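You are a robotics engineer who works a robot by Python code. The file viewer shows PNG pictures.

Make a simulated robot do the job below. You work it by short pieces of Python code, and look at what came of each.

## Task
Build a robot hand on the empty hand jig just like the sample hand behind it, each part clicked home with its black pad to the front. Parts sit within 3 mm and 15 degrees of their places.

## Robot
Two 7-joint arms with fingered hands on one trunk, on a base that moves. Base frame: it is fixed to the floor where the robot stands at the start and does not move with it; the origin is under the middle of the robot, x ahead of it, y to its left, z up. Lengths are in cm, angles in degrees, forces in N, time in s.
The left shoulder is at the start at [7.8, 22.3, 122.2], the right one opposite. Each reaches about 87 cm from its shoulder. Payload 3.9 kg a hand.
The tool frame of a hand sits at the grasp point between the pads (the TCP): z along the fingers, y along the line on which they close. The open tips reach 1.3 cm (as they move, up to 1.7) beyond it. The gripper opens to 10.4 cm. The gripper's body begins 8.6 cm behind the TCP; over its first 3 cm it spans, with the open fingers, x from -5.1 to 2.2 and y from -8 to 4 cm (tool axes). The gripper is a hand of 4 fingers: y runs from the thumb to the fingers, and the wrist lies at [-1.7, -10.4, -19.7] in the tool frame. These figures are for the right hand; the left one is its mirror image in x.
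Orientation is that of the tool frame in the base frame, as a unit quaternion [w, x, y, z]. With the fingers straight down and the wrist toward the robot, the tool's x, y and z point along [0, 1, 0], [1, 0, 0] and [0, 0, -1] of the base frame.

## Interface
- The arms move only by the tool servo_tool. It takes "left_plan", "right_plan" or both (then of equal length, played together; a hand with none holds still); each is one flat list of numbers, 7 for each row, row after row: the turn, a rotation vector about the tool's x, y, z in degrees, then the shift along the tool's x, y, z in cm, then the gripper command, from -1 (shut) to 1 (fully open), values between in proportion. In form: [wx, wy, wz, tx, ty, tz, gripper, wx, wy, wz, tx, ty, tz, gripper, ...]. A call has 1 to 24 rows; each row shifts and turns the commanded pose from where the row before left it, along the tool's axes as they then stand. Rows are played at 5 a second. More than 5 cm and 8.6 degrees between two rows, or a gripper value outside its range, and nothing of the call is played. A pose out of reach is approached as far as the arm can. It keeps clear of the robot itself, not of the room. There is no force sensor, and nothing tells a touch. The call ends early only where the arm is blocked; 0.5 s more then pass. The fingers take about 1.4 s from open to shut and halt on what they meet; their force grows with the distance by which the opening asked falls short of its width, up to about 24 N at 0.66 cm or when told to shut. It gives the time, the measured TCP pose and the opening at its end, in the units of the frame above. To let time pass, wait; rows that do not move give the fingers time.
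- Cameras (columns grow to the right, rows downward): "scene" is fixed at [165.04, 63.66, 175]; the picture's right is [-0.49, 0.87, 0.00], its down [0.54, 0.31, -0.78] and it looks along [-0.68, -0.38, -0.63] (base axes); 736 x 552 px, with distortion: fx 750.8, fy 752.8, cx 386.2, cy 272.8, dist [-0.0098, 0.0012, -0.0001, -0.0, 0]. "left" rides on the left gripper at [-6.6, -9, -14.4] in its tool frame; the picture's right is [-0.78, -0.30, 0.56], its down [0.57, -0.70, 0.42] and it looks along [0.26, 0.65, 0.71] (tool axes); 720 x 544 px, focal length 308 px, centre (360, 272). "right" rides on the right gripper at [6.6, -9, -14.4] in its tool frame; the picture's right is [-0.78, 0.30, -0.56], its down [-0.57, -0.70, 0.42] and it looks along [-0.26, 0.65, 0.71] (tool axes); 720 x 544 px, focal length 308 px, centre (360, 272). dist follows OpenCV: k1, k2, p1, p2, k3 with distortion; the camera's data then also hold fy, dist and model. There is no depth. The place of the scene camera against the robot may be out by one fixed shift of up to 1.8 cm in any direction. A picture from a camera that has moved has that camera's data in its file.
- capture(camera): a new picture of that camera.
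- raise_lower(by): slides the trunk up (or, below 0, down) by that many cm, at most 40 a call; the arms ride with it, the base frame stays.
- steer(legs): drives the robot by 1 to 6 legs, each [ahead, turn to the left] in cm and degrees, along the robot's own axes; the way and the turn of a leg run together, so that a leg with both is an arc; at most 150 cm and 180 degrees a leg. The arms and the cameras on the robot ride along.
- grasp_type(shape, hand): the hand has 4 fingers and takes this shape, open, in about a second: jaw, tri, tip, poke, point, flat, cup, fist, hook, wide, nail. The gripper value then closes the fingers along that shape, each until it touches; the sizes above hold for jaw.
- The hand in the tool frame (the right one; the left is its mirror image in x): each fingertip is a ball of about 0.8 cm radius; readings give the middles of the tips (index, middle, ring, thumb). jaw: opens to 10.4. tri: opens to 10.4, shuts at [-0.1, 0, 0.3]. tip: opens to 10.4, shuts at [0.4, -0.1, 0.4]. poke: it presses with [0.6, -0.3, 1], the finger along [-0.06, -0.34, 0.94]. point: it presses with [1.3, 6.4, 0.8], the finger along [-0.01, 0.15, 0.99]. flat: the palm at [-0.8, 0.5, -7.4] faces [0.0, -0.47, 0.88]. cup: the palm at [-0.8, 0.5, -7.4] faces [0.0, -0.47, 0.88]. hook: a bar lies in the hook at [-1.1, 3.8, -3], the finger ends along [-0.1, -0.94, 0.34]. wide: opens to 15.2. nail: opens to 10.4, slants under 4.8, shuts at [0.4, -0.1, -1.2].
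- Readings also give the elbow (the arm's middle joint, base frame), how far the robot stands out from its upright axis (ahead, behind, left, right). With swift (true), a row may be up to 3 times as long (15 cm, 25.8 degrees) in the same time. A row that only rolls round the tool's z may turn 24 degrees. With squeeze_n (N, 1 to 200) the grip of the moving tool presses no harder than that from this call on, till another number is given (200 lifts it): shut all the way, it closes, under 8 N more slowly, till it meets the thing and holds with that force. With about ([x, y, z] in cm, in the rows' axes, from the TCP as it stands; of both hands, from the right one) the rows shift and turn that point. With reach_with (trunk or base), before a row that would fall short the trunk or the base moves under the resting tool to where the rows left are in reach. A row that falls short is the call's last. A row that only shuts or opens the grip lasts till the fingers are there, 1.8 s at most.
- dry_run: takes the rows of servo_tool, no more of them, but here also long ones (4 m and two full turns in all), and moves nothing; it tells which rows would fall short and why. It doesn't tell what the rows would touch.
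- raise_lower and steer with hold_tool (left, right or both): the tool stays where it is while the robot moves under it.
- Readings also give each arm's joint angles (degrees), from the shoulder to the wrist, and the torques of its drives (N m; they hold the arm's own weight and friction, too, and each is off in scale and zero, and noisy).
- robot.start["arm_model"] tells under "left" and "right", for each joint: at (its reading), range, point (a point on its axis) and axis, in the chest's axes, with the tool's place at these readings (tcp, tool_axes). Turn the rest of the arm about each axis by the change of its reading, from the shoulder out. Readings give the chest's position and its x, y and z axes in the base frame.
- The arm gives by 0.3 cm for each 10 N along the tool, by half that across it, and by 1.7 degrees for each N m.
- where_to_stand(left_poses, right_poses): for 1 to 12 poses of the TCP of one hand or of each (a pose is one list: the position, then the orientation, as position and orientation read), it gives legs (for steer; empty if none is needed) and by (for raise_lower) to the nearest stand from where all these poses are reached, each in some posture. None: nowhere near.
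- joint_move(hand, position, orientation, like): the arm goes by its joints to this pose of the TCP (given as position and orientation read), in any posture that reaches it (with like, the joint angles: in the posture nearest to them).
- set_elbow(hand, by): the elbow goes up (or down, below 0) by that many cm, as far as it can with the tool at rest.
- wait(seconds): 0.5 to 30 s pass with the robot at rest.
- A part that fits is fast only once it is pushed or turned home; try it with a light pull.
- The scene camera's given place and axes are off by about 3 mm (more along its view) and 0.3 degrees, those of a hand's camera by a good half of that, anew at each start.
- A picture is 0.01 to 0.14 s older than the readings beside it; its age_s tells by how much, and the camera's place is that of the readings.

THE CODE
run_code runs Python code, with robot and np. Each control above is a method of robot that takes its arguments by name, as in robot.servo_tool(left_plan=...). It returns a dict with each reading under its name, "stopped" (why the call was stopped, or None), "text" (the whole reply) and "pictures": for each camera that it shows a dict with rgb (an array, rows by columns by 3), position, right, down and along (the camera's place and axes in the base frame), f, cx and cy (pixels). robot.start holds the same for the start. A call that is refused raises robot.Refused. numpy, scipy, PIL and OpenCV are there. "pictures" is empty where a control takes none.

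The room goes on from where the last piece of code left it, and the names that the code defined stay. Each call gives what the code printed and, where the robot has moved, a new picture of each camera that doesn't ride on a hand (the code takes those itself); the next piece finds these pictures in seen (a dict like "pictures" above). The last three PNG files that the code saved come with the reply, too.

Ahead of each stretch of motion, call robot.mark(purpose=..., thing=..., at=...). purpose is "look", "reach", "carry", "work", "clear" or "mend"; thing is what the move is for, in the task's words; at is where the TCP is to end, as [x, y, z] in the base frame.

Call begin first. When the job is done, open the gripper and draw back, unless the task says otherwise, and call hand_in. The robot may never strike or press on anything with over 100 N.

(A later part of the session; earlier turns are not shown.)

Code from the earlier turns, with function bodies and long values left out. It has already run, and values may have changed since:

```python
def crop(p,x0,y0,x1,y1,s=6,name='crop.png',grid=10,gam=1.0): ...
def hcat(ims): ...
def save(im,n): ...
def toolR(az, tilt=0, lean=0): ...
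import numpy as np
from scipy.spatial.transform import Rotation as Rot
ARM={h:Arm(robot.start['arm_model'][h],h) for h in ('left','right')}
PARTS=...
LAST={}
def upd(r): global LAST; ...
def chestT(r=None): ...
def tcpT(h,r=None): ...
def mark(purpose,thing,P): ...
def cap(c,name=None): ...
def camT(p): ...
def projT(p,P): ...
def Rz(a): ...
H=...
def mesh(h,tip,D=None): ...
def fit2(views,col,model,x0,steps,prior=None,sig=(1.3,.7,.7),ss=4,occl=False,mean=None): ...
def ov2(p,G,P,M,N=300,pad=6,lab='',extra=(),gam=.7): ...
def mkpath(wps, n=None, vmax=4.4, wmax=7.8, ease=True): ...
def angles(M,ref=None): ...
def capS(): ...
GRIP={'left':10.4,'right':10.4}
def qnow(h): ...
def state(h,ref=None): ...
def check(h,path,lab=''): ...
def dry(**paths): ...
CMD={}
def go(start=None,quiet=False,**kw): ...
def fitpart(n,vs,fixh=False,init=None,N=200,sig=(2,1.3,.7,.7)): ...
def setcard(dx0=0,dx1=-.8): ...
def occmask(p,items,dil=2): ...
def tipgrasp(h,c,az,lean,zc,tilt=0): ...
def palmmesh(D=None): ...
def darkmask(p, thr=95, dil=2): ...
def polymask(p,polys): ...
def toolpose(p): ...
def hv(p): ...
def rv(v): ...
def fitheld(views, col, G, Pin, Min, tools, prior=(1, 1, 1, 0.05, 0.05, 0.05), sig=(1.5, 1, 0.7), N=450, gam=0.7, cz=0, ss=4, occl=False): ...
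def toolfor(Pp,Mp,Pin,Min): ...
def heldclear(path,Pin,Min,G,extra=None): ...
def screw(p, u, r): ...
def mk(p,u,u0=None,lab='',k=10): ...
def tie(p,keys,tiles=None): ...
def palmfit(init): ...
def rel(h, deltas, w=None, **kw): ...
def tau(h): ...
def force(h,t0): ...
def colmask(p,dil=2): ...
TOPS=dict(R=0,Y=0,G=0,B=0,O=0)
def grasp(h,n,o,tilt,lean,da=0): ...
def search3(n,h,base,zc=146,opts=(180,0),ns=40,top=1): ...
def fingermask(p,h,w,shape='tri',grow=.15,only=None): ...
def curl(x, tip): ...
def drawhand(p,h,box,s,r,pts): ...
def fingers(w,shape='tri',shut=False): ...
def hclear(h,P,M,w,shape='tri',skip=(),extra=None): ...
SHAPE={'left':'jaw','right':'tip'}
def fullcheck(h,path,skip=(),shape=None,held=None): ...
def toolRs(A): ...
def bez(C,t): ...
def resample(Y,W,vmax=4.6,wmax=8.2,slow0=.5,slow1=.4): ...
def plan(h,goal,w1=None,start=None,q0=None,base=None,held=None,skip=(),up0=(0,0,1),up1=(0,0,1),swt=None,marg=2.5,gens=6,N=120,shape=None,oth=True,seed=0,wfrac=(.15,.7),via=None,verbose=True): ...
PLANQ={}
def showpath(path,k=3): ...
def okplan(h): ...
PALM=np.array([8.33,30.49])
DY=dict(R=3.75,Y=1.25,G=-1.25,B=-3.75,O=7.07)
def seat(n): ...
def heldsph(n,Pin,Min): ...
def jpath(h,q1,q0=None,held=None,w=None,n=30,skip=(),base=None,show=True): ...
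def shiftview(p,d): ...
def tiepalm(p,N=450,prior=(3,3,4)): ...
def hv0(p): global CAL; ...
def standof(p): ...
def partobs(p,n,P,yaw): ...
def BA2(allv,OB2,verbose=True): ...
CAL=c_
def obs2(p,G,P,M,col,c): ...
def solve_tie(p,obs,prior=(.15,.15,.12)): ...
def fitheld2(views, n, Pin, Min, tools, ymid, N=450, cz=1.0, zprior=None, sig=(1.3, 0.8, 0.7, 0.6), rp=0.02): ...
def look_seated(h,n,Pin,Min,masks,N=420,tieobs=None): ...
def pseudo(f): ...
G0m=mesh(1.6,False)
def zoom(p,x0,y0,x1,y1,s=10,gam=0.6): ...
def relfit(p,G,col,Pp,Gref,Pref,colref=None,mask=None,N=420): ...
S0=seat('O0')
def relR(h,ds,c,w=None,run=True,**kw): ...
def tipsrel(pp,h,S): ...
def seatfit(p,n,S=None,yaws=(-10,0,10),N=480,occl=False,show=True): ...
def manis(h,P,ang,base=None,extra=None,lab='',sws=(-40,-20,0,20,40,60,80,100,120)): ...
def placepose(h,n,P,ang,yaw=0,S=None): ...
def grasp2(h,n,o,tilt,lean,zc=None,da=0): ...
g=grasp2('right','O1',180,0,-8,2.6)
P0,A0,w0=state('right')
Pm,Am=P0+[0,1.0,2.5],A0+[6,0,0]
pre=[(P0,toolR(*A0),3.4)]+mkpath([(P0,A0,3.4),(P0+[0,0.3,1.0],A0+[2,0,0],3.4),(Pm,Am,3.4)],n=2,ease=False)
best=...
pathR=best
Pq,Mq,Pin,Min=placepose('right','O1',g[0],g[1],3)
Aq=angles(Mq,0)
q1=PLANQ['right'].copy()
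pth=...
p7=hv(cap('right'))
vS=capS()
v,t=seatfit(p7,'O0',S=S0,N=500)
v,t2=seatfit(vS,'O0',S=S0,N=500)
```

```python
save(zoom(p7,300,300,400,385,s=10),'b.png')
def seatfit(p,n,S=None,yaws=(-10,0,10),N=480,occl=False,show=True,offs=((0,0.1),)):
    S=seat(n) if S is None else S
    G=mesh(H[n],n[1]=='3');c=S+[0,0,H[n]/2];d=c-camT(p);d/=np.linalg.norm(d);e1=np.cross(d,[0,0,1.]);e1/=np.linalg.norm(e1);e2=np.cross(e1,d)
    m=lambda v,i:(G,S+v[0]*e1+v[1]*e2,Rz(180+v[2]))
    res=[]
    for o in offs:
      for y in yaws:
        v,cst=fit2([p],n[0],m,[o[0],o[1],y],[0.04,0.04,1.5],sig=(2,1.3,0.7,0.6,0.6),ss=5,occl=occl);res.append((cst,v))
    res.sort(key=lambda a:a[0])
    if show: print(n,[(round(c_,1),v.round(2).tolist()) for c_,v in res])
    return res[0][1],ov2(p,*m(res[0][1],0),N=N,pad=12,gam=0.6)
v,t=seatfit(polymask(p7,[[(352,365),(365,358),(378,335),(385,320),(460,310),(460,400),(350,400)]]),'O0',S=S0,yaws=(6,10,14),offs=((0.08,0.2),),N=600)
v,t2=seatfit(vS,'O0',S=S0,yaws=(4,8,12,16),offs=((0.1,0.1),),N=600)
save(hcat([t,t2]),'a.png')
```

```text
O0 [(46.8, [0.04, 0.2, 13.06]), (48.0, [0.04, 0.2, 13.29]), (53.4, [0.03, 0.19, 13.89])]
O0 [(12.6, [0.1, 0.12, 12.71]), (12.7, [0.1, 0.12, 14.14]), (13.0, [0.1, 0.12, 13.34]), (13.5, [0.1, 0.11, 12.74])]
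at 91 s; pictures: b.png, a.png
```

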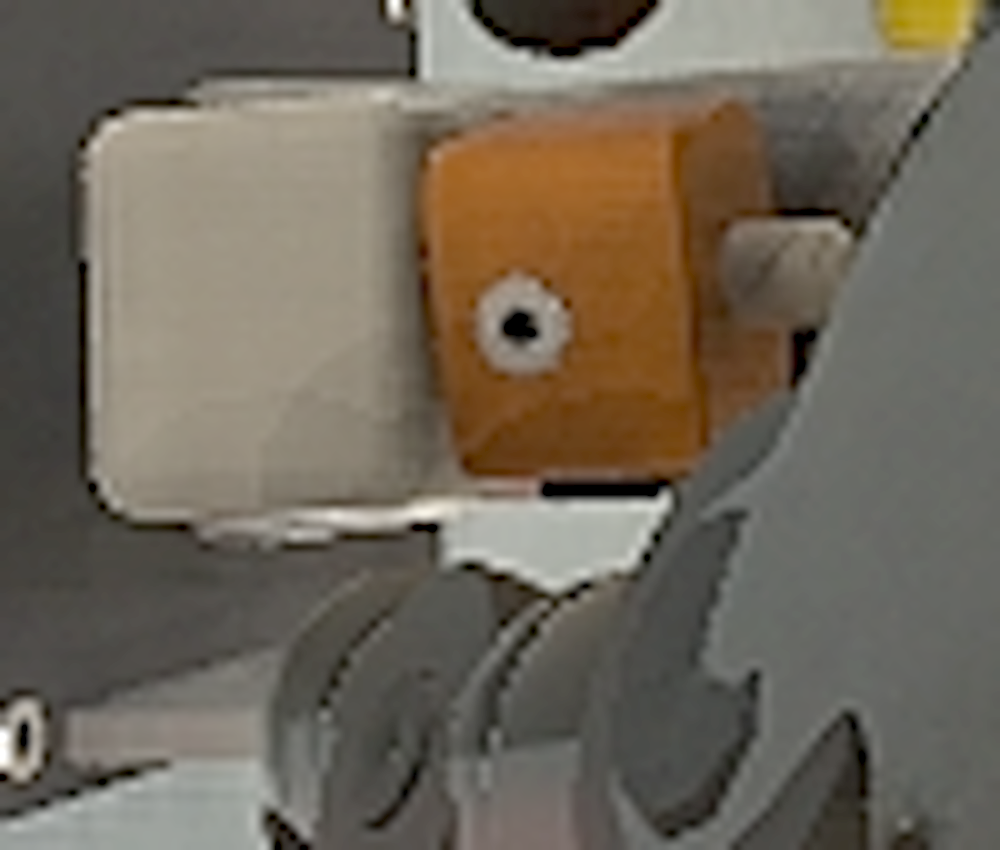

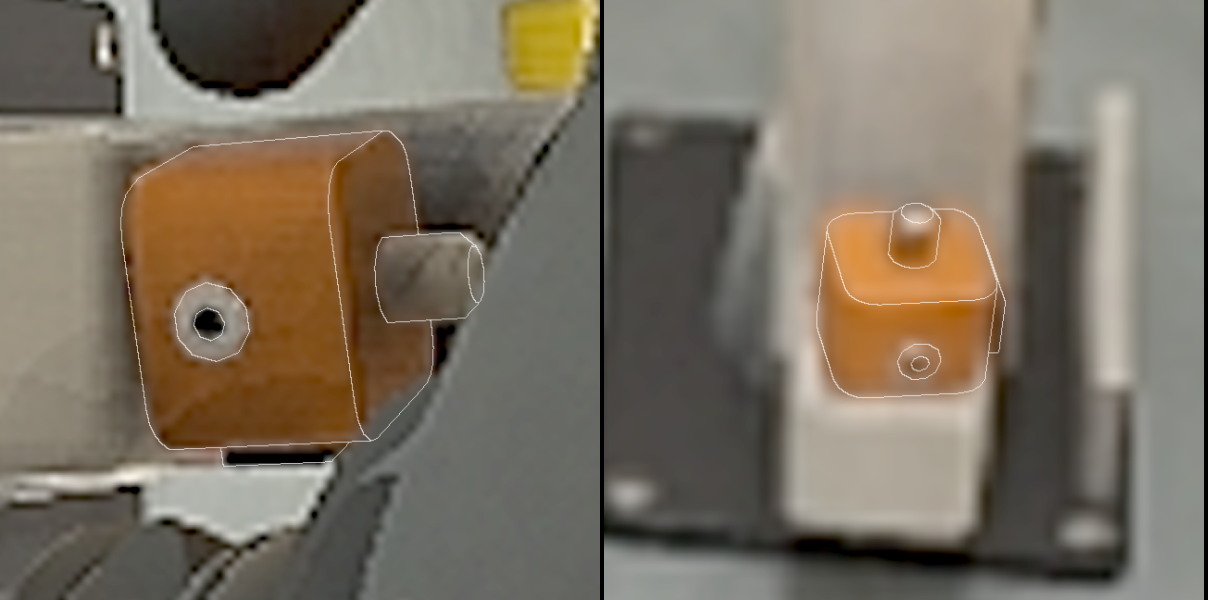

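```python
r=upd(robot.grasp_type(shape='tri',hand='right'));SHAPE['right']='tri';GRIP['right']=10.4
print(LAST['right_fingertips'],LAST['right_gripper_width'])
vR=hv(cap('right'));vS=capS()
v,ts=fitpart('O1',[vR,vS],fixh=True,N=400)
save(hcat(ts),'a.png')
PARTS['O0']=(S0[0],S0[1],193.,0)
gL=grasp2('left','O0',180,0,0);gL=(gL[0]+[0,0,5.55],(13.,0,0),gL[2]);print(gL)
TOPS['O']=0
print(hclear('left',gL[0],toolR(*gL[1]),3.6,'tri',skip=('O0',)),hclear('left',gL[0],toolR(0,0,0),2.0,'tri',skip=('O0',))['built'])
TOPS['O']=1.6
pathL=plan('left',(gL[0]+[0,0,3.2],gL[1]),w1=3.6,skip=('O0',));showpath(pathL,2)
```

```text
[[1.13, 5.69, 0.35], [-1.14, 5.25, 0.44], [-3.0, -0.67, -5.38], [-0.02, -5.9, 0.21]] 9.91
O1 [  6.87   3.79 -76.72   3.6 ] dev 0.08 77.4
(array([ 8.26, 37.44, 91.9 ]), (13.0, 0, 0), array([0.95, 0.97, 1.02]))
{'table': 5.7, 'wall': 42.99787308868713, 'card': 7.415080000089377, 'strut': 16.98888185587652, 'card2': 53.39237670905007, 'sample': 27.224959700638802, 'foot': 22.35230769471642, 'tubes': 8.323033952948409, 'rods': 70.67766019863251, 'loose': 5.086441798296748, 'built': 0.6380042944723867} 0.21200392109121102
plan left 13 rows cost 17.6 {'err': 0.01, 'arm': 2.2, 'hand': 0.01, 'handmin': 1.03, 'comfort': 21.0, 'sw': -18.0, 'len': 50.0} [-19.   7. -64.  98. -50. -75.  82.]
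(20,82,91|21,5,-0) > (18,75,95|21,6,-0) > (16,67,98|19,6,-0) > (14,59,98|15,5,-0) > (12,50,97|13,3,0) > (9,42,96|12,1,0) > (8,37,95|13,0,0)
at 92 s; pictures: scene, a.png
```

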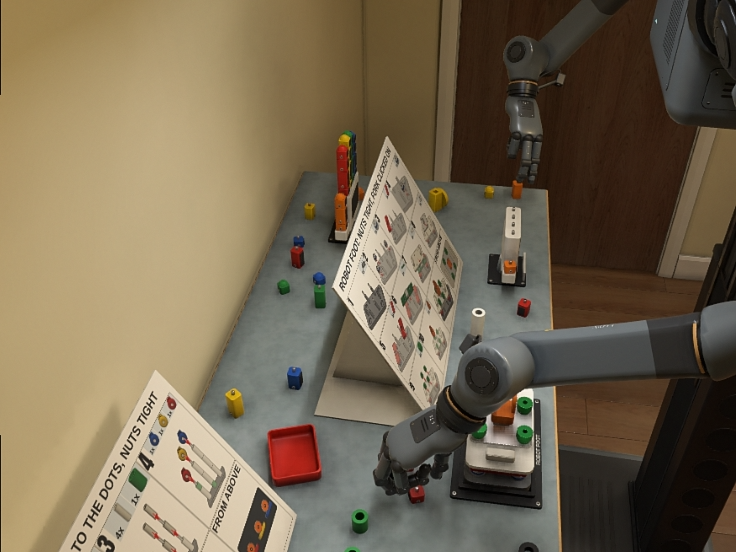

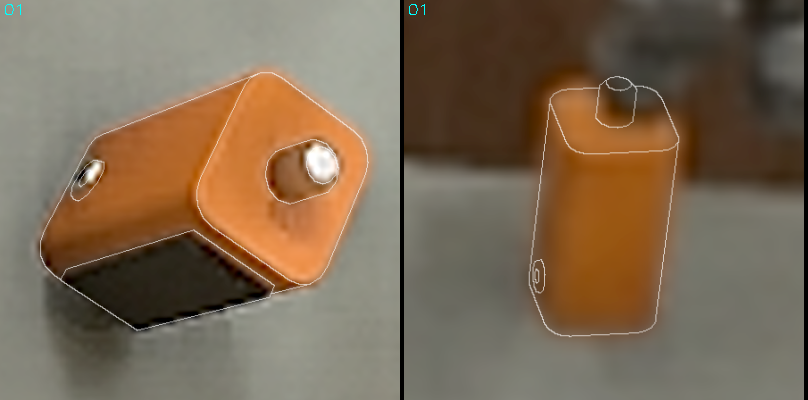

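```python
PARTS['O1']=(v[0],v[1],v[2],88)
gR=grasp2('right','O1',180,0,-8,2.6)
P0,A0,w0=state('right',100)
pathR=mkpath([(P0,A0,10.4),(gR[0]+[0,0,3.2],gR[1],4.2),(gR[0]+[0,0,1.6],gR[1],3.5),(gR[0],gR[1],3.4)],n=11)
fullcheck('right',pathR,skip=('O1',));fullcheck('left',pathL,skip=('O0',))
dry(left=pathL,right=pathR)
mark('mend','orange knuckle (thumb)',pathL[-1][0])
r=go(left=pathL,right=pathR)
vL=hv(cap('left'));vR=hv(cap('right'))
v,ts=fitpart('O1',[vR],fixh=True,N=500)
vv,t=seatfit(vL,'O0',S=S0,yaws=(8,13),offs=((0,0),),N=500)
save(hcat(ts+[t]),'a.png');save(zoom(vL,200,150,520,450,s=3),'b.png')
```

```text
right 11 rows; ik err 0.0 comfort 58.0 end q [ -4.  67. -47.  73. -56.  53.  35.] sw 106.0 {'table': 4.7}
   hand {'table': 1.64} 
 left 13 rows; ik err 0.01 comfort 21.0 end q [-19.   7. -64.  98. -50. -75.  82.] sw -18.0 {'card': 5.1, 'foot': 3.0, 'built': 2.2, 'self': 4.0}
   hand {'card': 2.5, 'foot': 2.26, 'loose': 2.15, 'built': 1.07} 
dry left every row is in reach | left fingertips at the last pose, as now bent (base frame): [[62.1, 27.1, 94.6], [63.8, 28.2, 94.6], [63.5, 32.0, 100.5], [59.9, 32.0, 94.7]]
dry right every row is in reach | right fingertips at the last pose, as now bent (base frame): [[33.3, 23.0, 87.3], [34.2, 20.8, 87.5], [29.9, 16.5, 93.6], [24.4, 15.4, 87.6]]
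left P[ 8.4  37.6  94.98] ang[12.9 -0.1  0.3] w3.72 sw-17 q[-19.   8. -65.  98. -50. -76.  82.] zc145.9 {'built': 2.1, 'self': 4.2} err[ 0.14  0.15 -0.12] [ 0.3 -0.  -0.1]
right P[ 6.63  3.7  87.85] ang[103.2   0.1  -7.8] w3.21 sw107 q[ -4.  67. -47.  74. -56.  53.  35.] zc145.9 {'table': 4.6} err[-0.12  0.03 -0.1 ] [-0.2  0.1 -0.1]
O1 [  6.76   3.74 -75.85   3.6 ] dev 0.0 295.3
O0 [(119.8, [0.11, 0.04, 10.83]), (120.3, [0.11, 0.04, 10.88])]
at 95 s; pictures: scene, a.png, b.png
```

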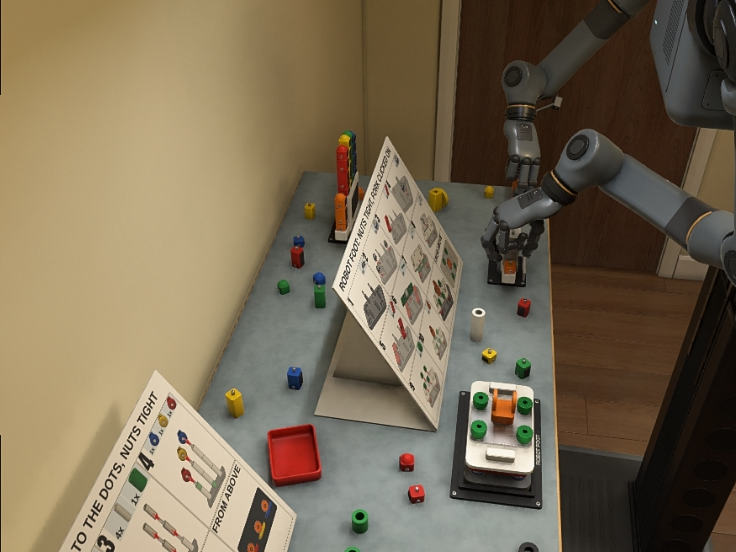

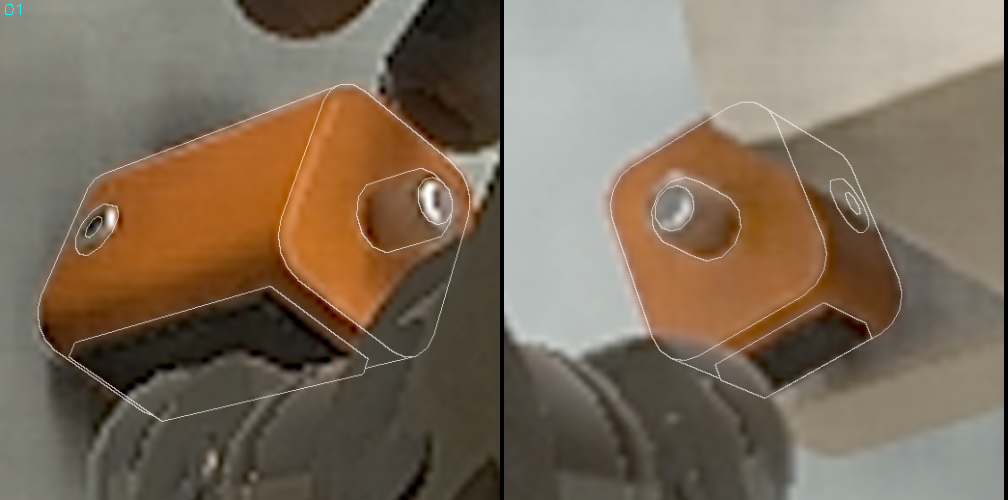

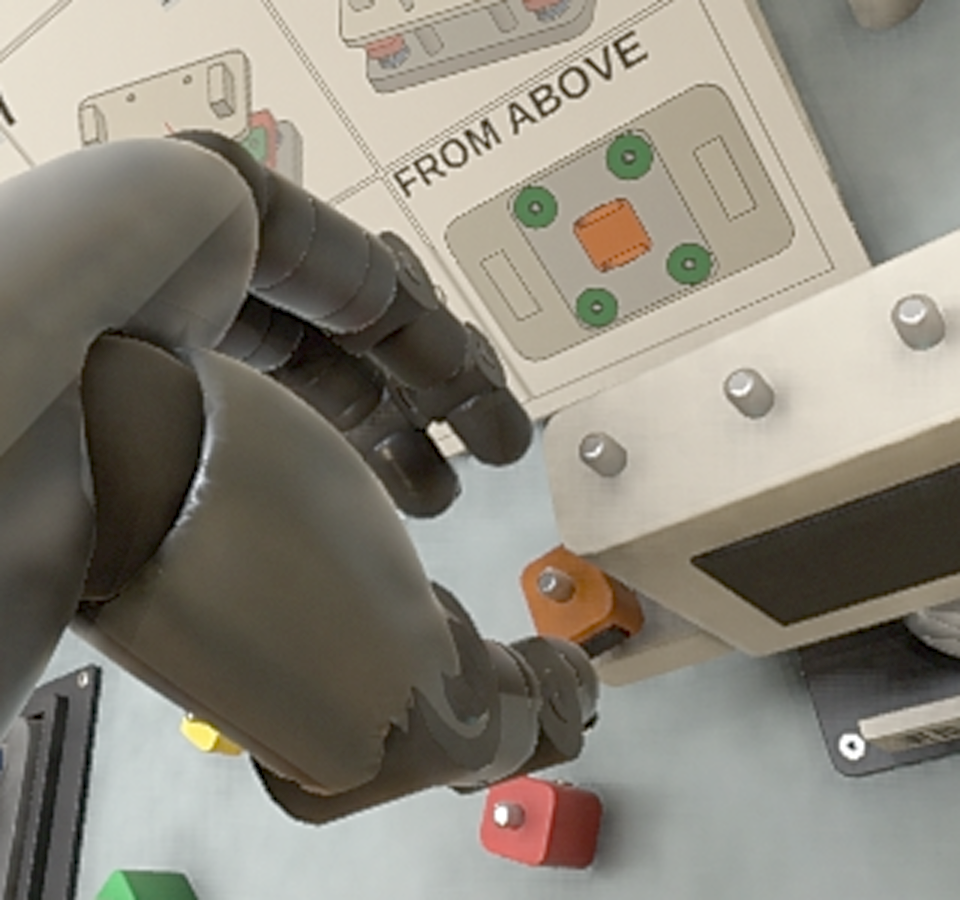

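```python
print(pseudo(occmask))
mk=polymask(vL,[[(384,330),(392,337),(400,336),(420,325),(420,300),(380,300)],[(300,330),(345,348),(370,364),(385,361),(396,365),(402,380),(400,400),(300,420)]])
vv,t=seatfit(mk,'O0',S=S0,yaws=(8,13,16),offs=((0.1,0.04),),N=600)
# stud tops of the palm in this view
for k in 'RYG':
    c=np.r_[PALM[0],PALM[1]+DY[k],96.45+0.64];print(k,projT(vL,c).round(1))
d,tile=tiepalm(vL,N=600)
save(hcat([t,tile]),'a.png')
crop(vL,385,240,520,320,s=10,name='b.png')
```

```text
p 'rgb' BSUBSCR: LATTR:shape None 2 BSLICE: UNPACK_SE: SFAST_SFA:Hh, W np LATTR:zeros|self LFAST_LFA:Hh, W BUILD_TUP: np LATTR:uint8 CALL: SFAST:m items GET_ITER: FOR_ITER:to L2 UNPACK_SE: SFAST_SFA:G, P SFAST_LFA:M, m labels LFAST_LFA:p, G LFAST_LFA:P, M 0 0 LFAST_LFA:W, Hh BUILD_TUP: 1 CALL: 0 COMPARE_O:> LATTR:astype|self np LATTR:uint8 CALL: BOP:|= SFAST:m JUMP_BACK:to L1 END_FOR: POP_TOP: dict p CALL: SFAST:q cv2 LATTR:dilate|self m np LATTR:ones|self 2 dil BOP:* 1 BOP:+ 2 dil BOP:* 1 BOP:+ BUILD_TUP: CALL: CALL: LATTR:astype|self float CALL: q 'occ' SSUBSCR: q RETURN_VA:
O0 [(49.4, [0.11, 0.04, 10.65]), (49.9, [0.11, 0.04, 10.66]), (50.0, [0.11, 0.04, 10.67])]
R [395.1 301. ]
Y [443.9 280.3]
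G [500.5 256.3]
palm seen at [ 0.12 -0.18 -0.13]
at 95 s; pictures: a.png, b.png
```

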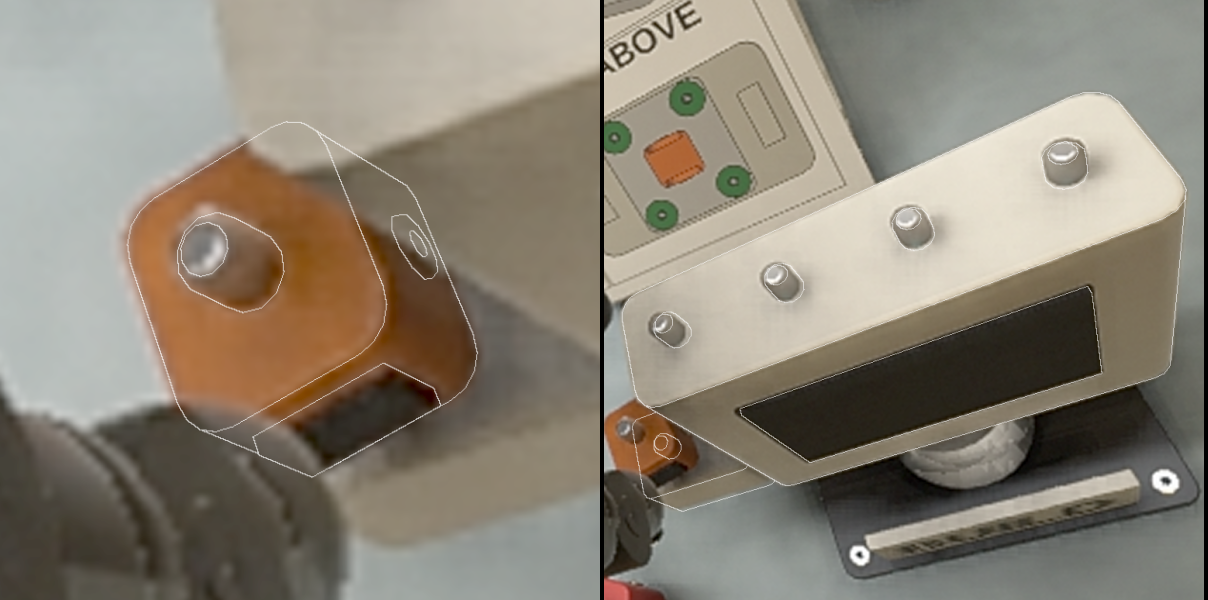

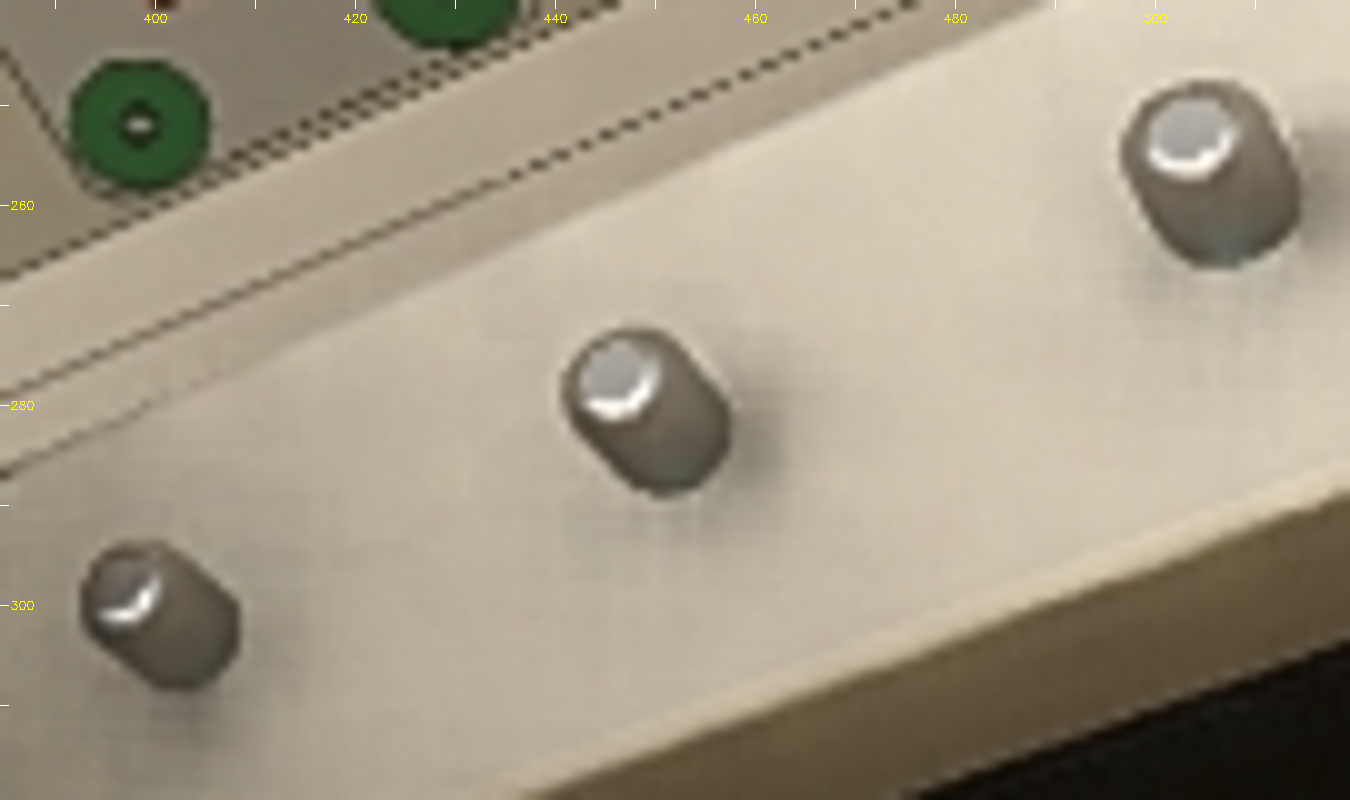

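```python
vR0=vR;PARTS['O1']=(v[0],v[1],v[2],88)
PL,AL,_=state('left',10)
Pt=gL[0]-d;At=(11.,0,0)
pathL=mkpath([(PL,AL,3.6),(Pt+[0,0,1.8],At,3.4),(Pt,At,3.2)],n=4)
PR,MR=tcpT('right')
pathR=[(PR,MR,w) for w in (2.4,1.4,0.4,0)]
fullcheck('left',pathL,skip=('O0',))
r=go(left=pathL,right=pathR,squeeze_n=200)
tL0=tau('left');PL0,ML0=tcpT('left');vL1=hv(cap('left'))
r=rel('left',[(0,0,0,0)])
print('L',(tcpT('left')[0]-PL0).round(2),force('left',tL0).round(1),LAST['left_gripper_width'],LAST['left_fingertips'])
print('R',LAST['right_gripper_width'],LAST['right_fingertips'])
vL2=hv(cap('left'));vR=hv(cap('right'))
save(hcat([zoom(vL1,320,290,430,390,s=6),zoom(vL2,320,290,430,390,s=6)]),'a.png')
save(hcat([zoom(vR0,280,280,400,390,s=6),zoom(vR,280,280,400,390,s=6)]),'b.png')
```

```text
left 4 rows; ik err 0.0 comfort 31.0 end q [-17.   8. -64.  93. -49. -71.  85.] sw -16.0 {'built': 1.0, 'self': 4.5}
   hand {'built': 0.4} 
left P[ 8.11 37.3  91.85] ang[11.  -0.1 -0.1] w3.07 sw-16 q[-18.   8. -64.  92. -50. -71.  85.] zc145.9 {'built': 1.1, 'self': 4.7} err[-0.27  0.03  0.08] [-0.1 -0.1 -0. ]
right P[ 6.61  3.69 87.88] ang[103.2   0.2  -7.9] w1.71 sw107 q[ -4.  67. -47.  74. -56.  53.  35.] zc145.9 {'table': 4.6} err[-0.01 -0.01  0.03] [-0.1 -0.1 -0. ]
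L [ 0.11 -0.32 -0.05] [-1.5  0.2  0.1] 1.66 [[-0.72, 1.38, 0.39], [1.07, 1.83, 0.4], [3.03, -0.71, -5.5], [-0.05, -1.59, 0.4]]
R 1.56 [[0.75, 1.51, 0.38], [-1.15, 1.45, 0.38], [-3.0, -0.56, -6.37], [0.05, -1.66, 0.22]]
at 98 s; pictures: scene, a.png, b.png
```

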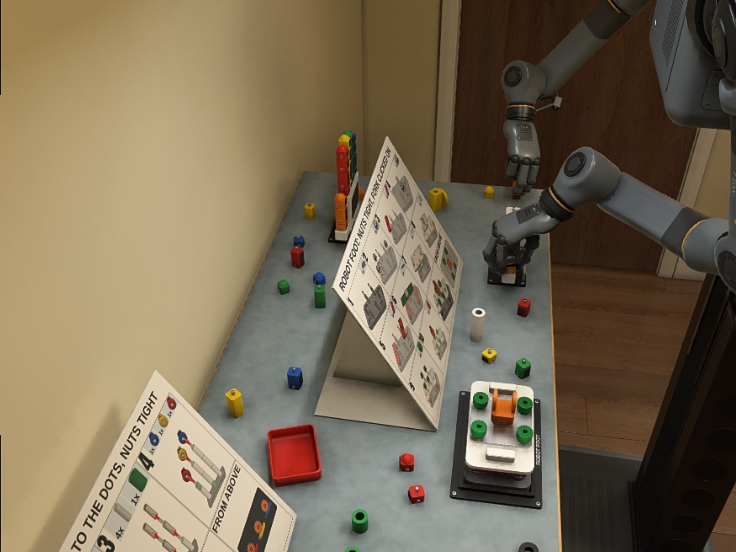

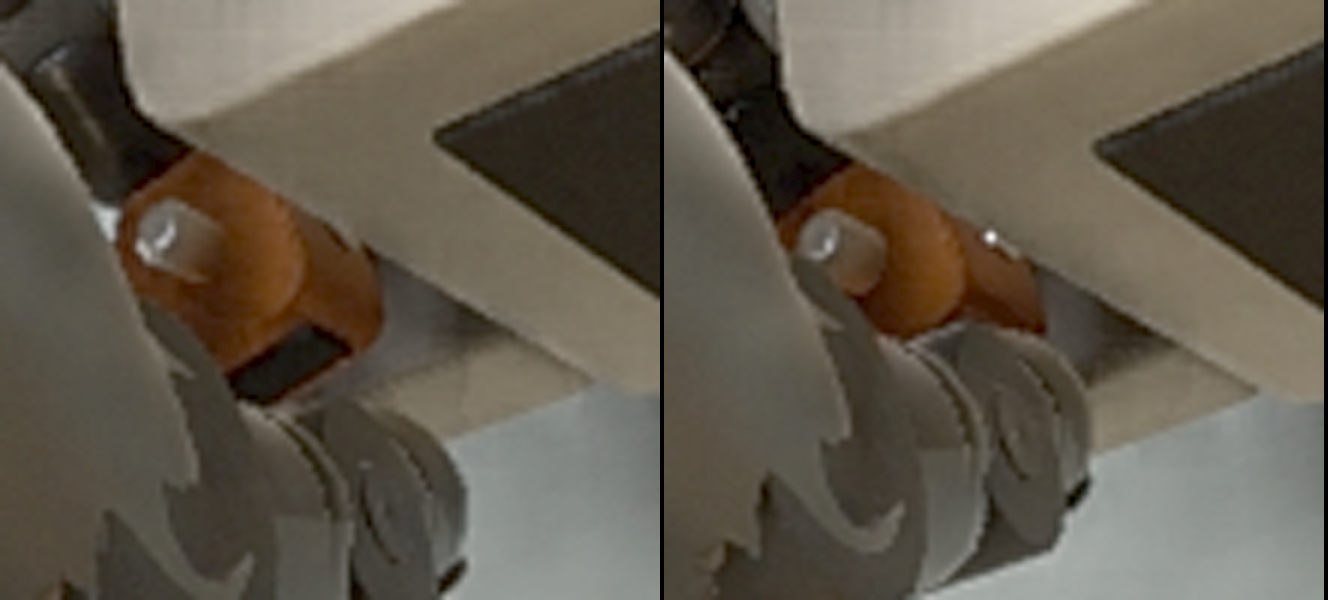

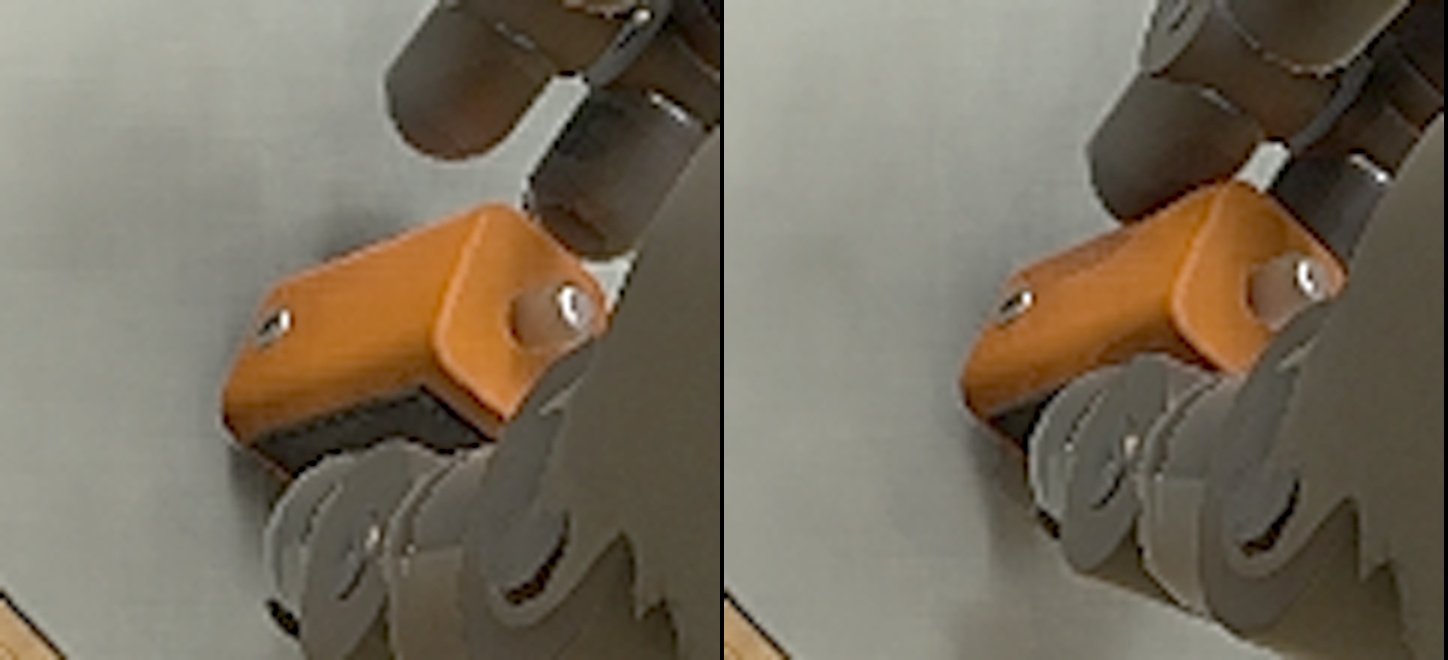

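```python
d1,tile=tiepalm(vL1,N=600);d2,tile2=tiepalm(vL2,N=600)
for p,dd in ((vL,d),(vL1,d1),(vL2,d2)):
    P,M=p['tool'];print(P.round(2),(P+dd).round(2),'part in tool',(M.T@(S0+[0,0,0.95]-P-dd)).round(2))
save(hcat([tile,tile2]),'a.png')
def fkT(h,q=None):
    Rb,pb=chestT();t,Mc,_,_=ARM[h].fk(qnow(h) if q is None else q);return pb+Rb@t
print(fkT('left').round(2),tcpT('left')[0].round(2),CMD['left'][0].round(2))
print(pseudo(hv));print(pseudo(tcpT));print(CAL)
```

```text
palm seen at [ 0.01 -0.11 -0.07]
palm seen at [ 0.12 -0.27 -0.07]
[ 8.38 37.58 95.  ] [ 8.26 37.76 95.13] part in tool [-0.23  0.02  3.63]
[ 8.12 37.27 91.84] [ 8.11 37.37 91.91] part in tool [0.14 0.25 0.41]
[ 8.32 37.05 91.83] [ 8.2  37.32 91.9 ] part in tool [0.21 0.17 0.4 ]
[ 8.26 37.14 91.73] [ 8.22 36.98 91.8 ] [ 8.11 37.3  91.85]
p 'cam' BSUBSCR: SFAST:h CAMT h BSUBSCR: UNPACK_SE: SFAST_SFA:c, A tcpT LFAST_LFA:h, p 'read' BSUBSCR: CALL: UNPACK_SE: SFAST_SFA:P1, M1 RT LATTR:T np LATTR:stack|self p 'right' BSUBSCR: p 'down' BSUBSCR: p 'along' BSUBSCR: BUILD_LIS: 1 CALL: BOP:@ SFAST:Ac Rot LATTR:from_matrix|self LFAST_LFA:Ac, A LATTR:T BOP:@ CALL: LATTR:as_matrix|self CALL: SFAST:M2 B2T p 'position' BSUBSCR: CALL: LFAST_LFA:M2, c BOP:@ BOP:- SFAST:P2 Rot LATTR:from_matrix|self LFAST_LFA:M1, M2 BUILD_LIS: CALL: LATTR:mean|self CALL: LATTR:as_matrix|self CALL: SFAST_LFA:M, P1 P2 BOP:+ 2 BOP:/ SFAST:P dict p CALL: SFAST:q T2B LFAST_LFA:P, M c BOP:@ BOP:+ CALL: q 'position' SSUBSCR: RT M BOP:@ A BOP:@ LATTR:T UNPACK_SE: q 'right' SSUBSCR: q 'down' SSUBSCR: q 'along' SSUBSCR: corr q CAL h BSUBSCR: CALL: SFAST_LFA:q, P M BUILD_TUP: q 'tool' SSUBSCR: q RETURN_VA:
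r COPY: TO_BOOL: POP_JUMP_:to L1 POP_TOP: LAST SFAST:r B2T LFAST_LFA:r, h '_position' BOP:+ BSUBSCR: CALL: RT LATTR:T Rq LFAST_LFA:r, h '_orientation' BOP:+ BSUBSCR: CALL: BOP:@ BUILD_TUP: RETURN_VA:
{'left': array([0.08, 0.1 , 0.33, 0.09, 0.02, 0.  ]), 'right': array([-0.06,  0.  , -0.33, -0.02,  0.06, -0.12]), 'scene': array([ 0.52, -0.25,  0.62, -0.04, -0.18,  0.07])}
at 98 s; pictures: a.png
```

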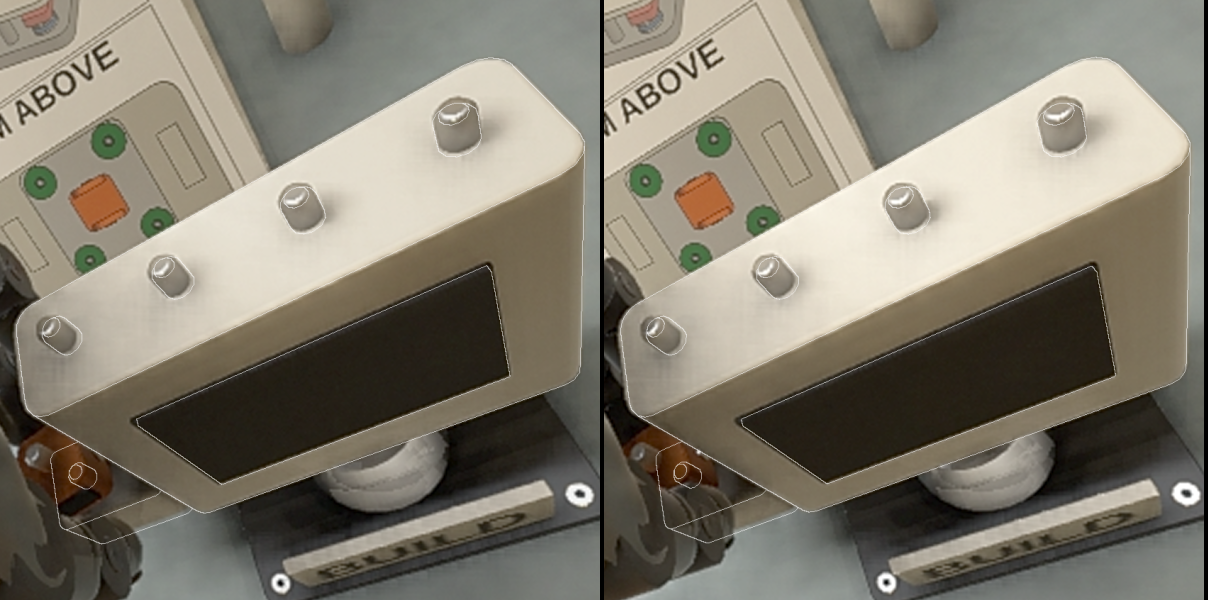

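```python
import contextlib,io
def quiet(f,*a,**k):
    with contextlib.redirect_stdout(io.StringIO()): return f(*a,**k)
def tied(h):
    p=hv(cap(h));dd,tile=quiet(tiepalm,p,N=400);return shiftview(p,dd)
mark('mend','orange knuckle (thumb)',PL0+[0,0,1.2])
tL1=tau('left');q0=tied('left');Pz=q0['tool'][0];qs=[q0]
for k in range(2):
    rel('left',[(0,0,0.4)])
    q=tied('left');qs.append(q)
    print(0.4*(k+1),(q['tool'][0]-Pz).round(2),force('left',tL1).round(1),LAST['left_gripper_width'],LAST['left_fingertips'])
save(hcat([zoom(q,320,290,430,390,s=5) for q in qs]),'a.png')
```

```text
0.4 [-0.11 -0.04  0.12] [1.3 3.  6.4] 1.4 [[-0.72, 1.38, 0.39], [1.04, 1.78, 0.51], [3.0, -0.65, -5.98], [0.07, -1.4, 0.2]]
0.8 [-0.03  0.14  0.78] [1.  0.1 0.5] 1.3 [[-0.72, 0.97, 0.24], [1.04, 1.78, 0.51], [3.0, -0.46, -6.45], [-0.07, -1.16, 0.19]]
at 99 s; pictures: scene, a.png
```

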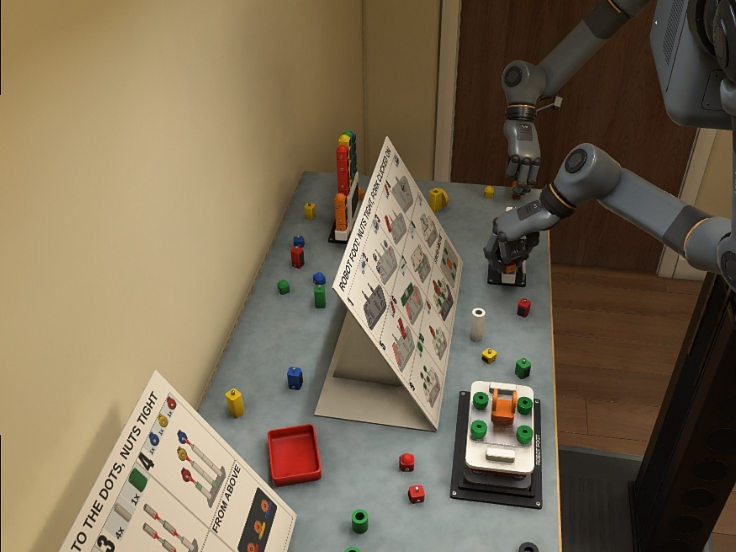

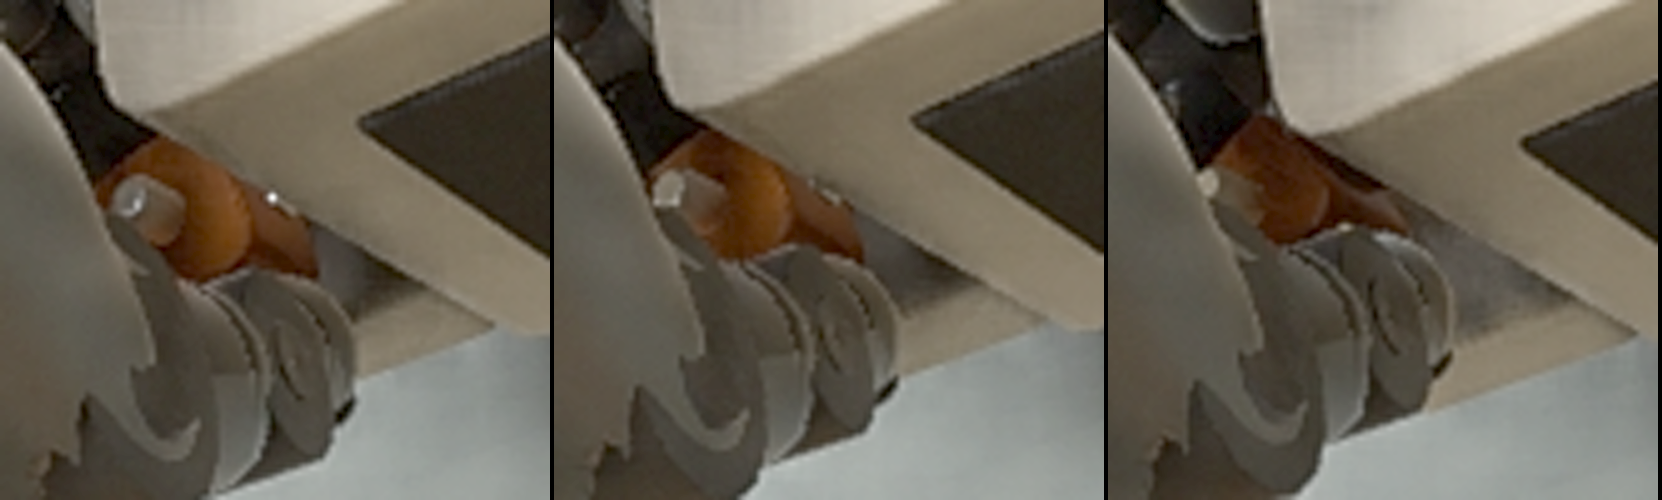

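```python
q=qs[-1];vS=capS()
save(hcat([zoom(qs[0],325,300,395,360,s=12,gam=0.45),zoom(q,325,300,395,360,s=12,gam=0.45)]),'a.png')
Sh=S0+[0,0,0.78]
save(hcat([ov2(vS,G0m,Sh,Rz(191),N=700,pad=10,gam=0.5),zoom(vS,495,245,530,280,s=20,gam=0.5)]),'b.png')
print(tipsrel(q,'left',Sh))
vR=hv(cap('right'));print(LAST['right_fingertips'],LAST['right_gripper_width'])
save(zoom(vR,280,280,400,390,s=6),'c.png')
```

```text
[[0.93, -0.62, 1.11], [1.39, 1.26, 0.84], [-1.2, 2.79, 7.79], [-1.29, -0.39, 1.16]]
[[0.75, 1.51, 0.38], [-1.15, 1.45, 0.38], [-3.0, -0.56, -6.37], [0.05, -1.66, 0.22]] 1.56
at 99 s; pictures: a.png, b.png, c.png
```

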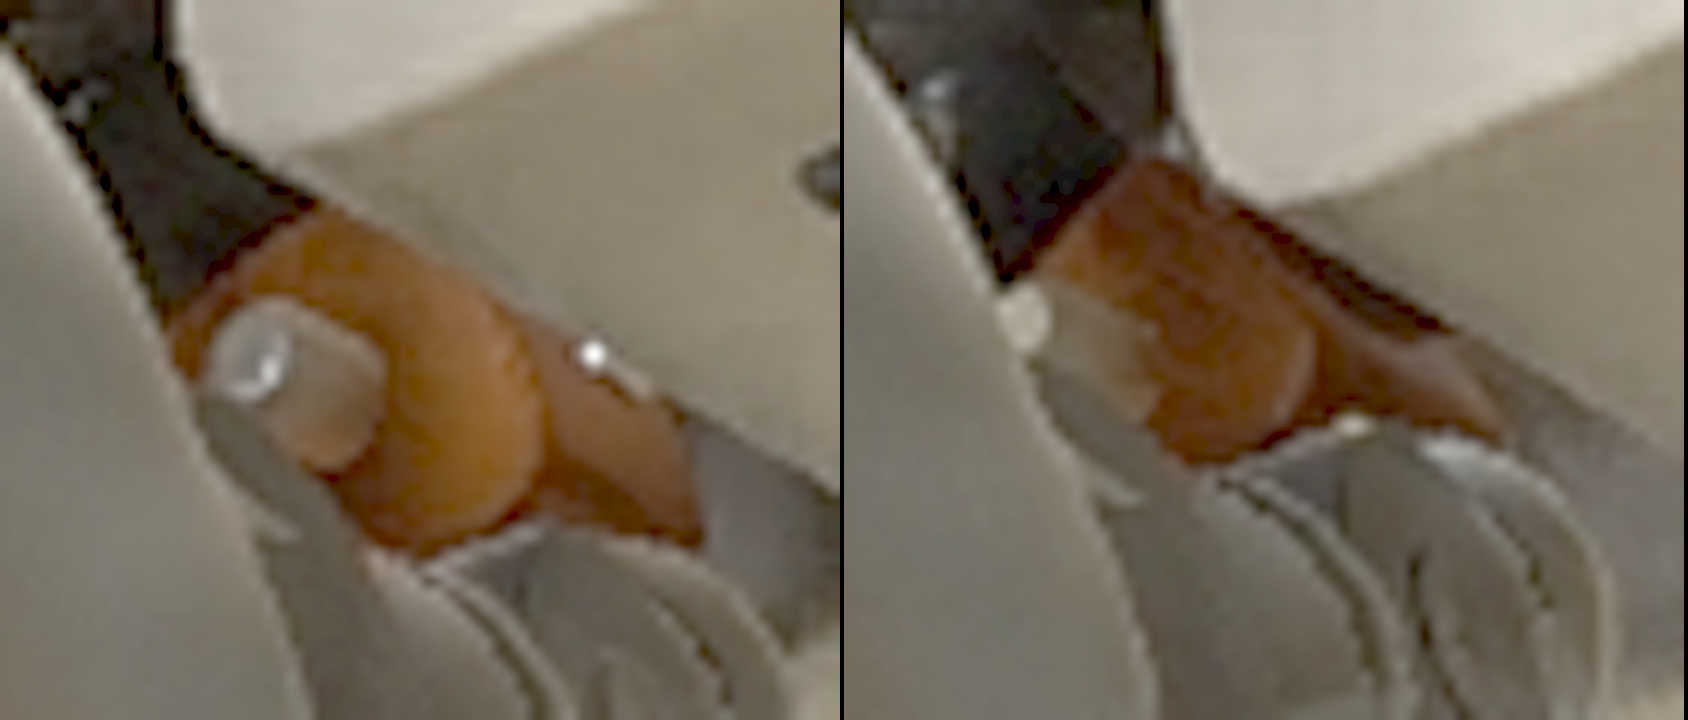

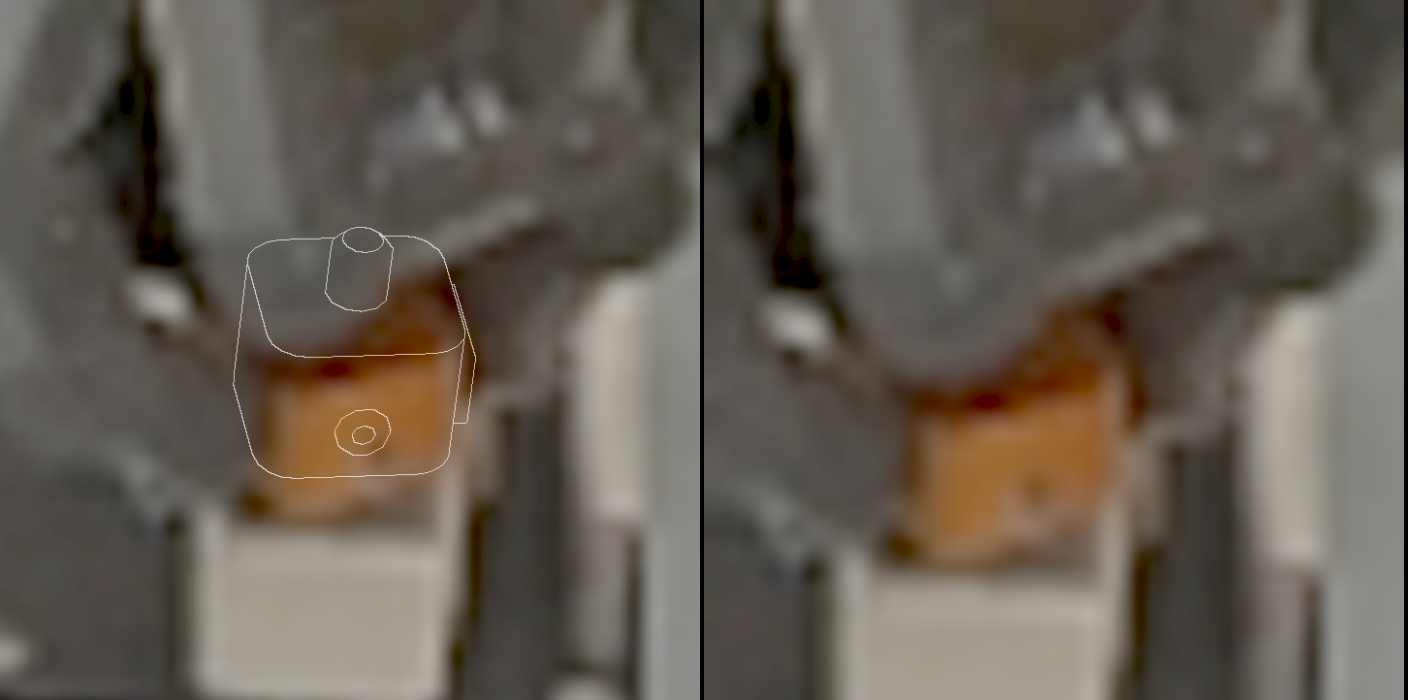

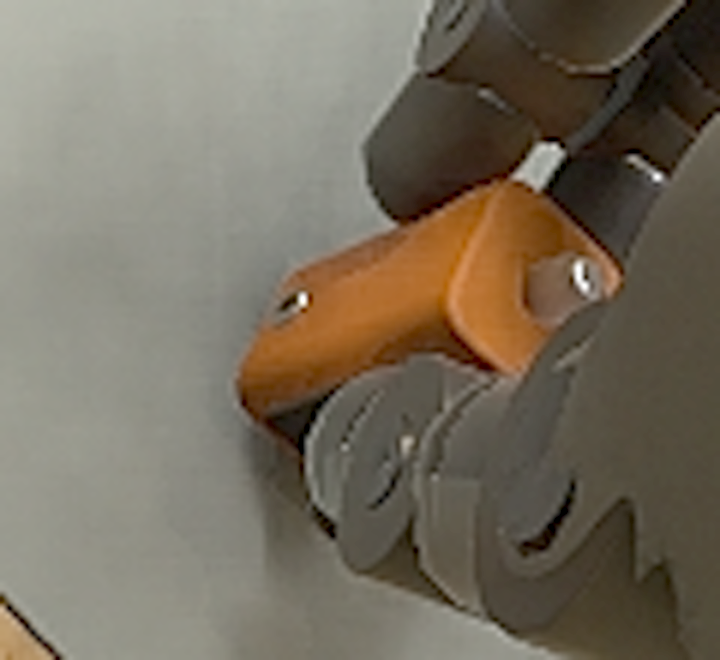

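```python
def P12(pts): return [((x-844)/12+325,y/12+300) for x,y in pts]
mA=polymask(q,[P12([(844,30),(1000,300),(1035,355),(1120,410),(1200,480),(1260,455),(1340,420),(1450,425),(1540,470),(1680,720),(844,720)]),
               P12([(1195,180),(1300,210),(1680,420),(1680,0),(1160,0)]),P12([(1200,200),(1300,290),(1400,350),(1470,340),(1300,200)])])
def P20(pts): return [((x-704)/20+495,y/20+245) for x,y in pts]
mS=polymask(vS,[P20([(704,0),(1404,0),(1404,420),(1150,430),(1125,300),(1070,300),(980,380),(915,370),(895,520),(704,540)])])
Pq,Mq=q['tool']
res=[]
for yaw in (15,30,45,60):
  for ty in (0,12):
    c0=Pq+Mq@np.array([0.65,0.25,0.55])
    def m(v,i):
        Rm=Rot.from_rotvec([v[3],v[4],0],degrees=True).as_matrix()@Rz(180+v[5])
        return (G0m,c0+v[:3]-Rm@np.array([0,0,0.8]),Rm)
    v,cst=fit2([mA,mS],'O',m,[0,0,0,-ty,0,yaw],[0.04]*3+[1.5]*3,prior=(2,2,3,0.02,0.02,0.01),sig=(2,1.3,0.8,0.7),ss=4)
    res.append((cst,v));print(round(cst,1),v.round(2))
res.sort(key=lambda a:a[0]);v=res[0][1]
save(hcat([ov2(p,*m(v,0),N=700,pad=8,gam=0.45) for p in (mA,mS)]),'a.png')
print('bottom centre rel seat',(m(v,0)[1]-S0).round(2))
```

```text
18.3 [ 0.2  -0.06 -0.06 -1.28  6.25 35.93]
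15.1 [ 0.24  0.01  0.09 -5.17  6.33 30.97]
16.7 [ 0.25  0.04  0.04 -2.35  7.67 35.36]
13.7 [ 0.21  0.02  0.11 -4.23  7.28 33.17]
16.0 [ 0.2  -0.17 -0.03 -3.15  3.79 33.7 ]
14.0 [ 0.24  0.03  0.09 -4.42  6.74 32.03]
21.5 [ 0.13 -0.02 -0.1   1.66  9.25 55.06]
15.0 [ 0.22  0.14 -0.03 -3.66 11.27 55.95]
bottom centre rel seat [0.07 0.55 0.89]
at 99 s; pictures: a.png
```

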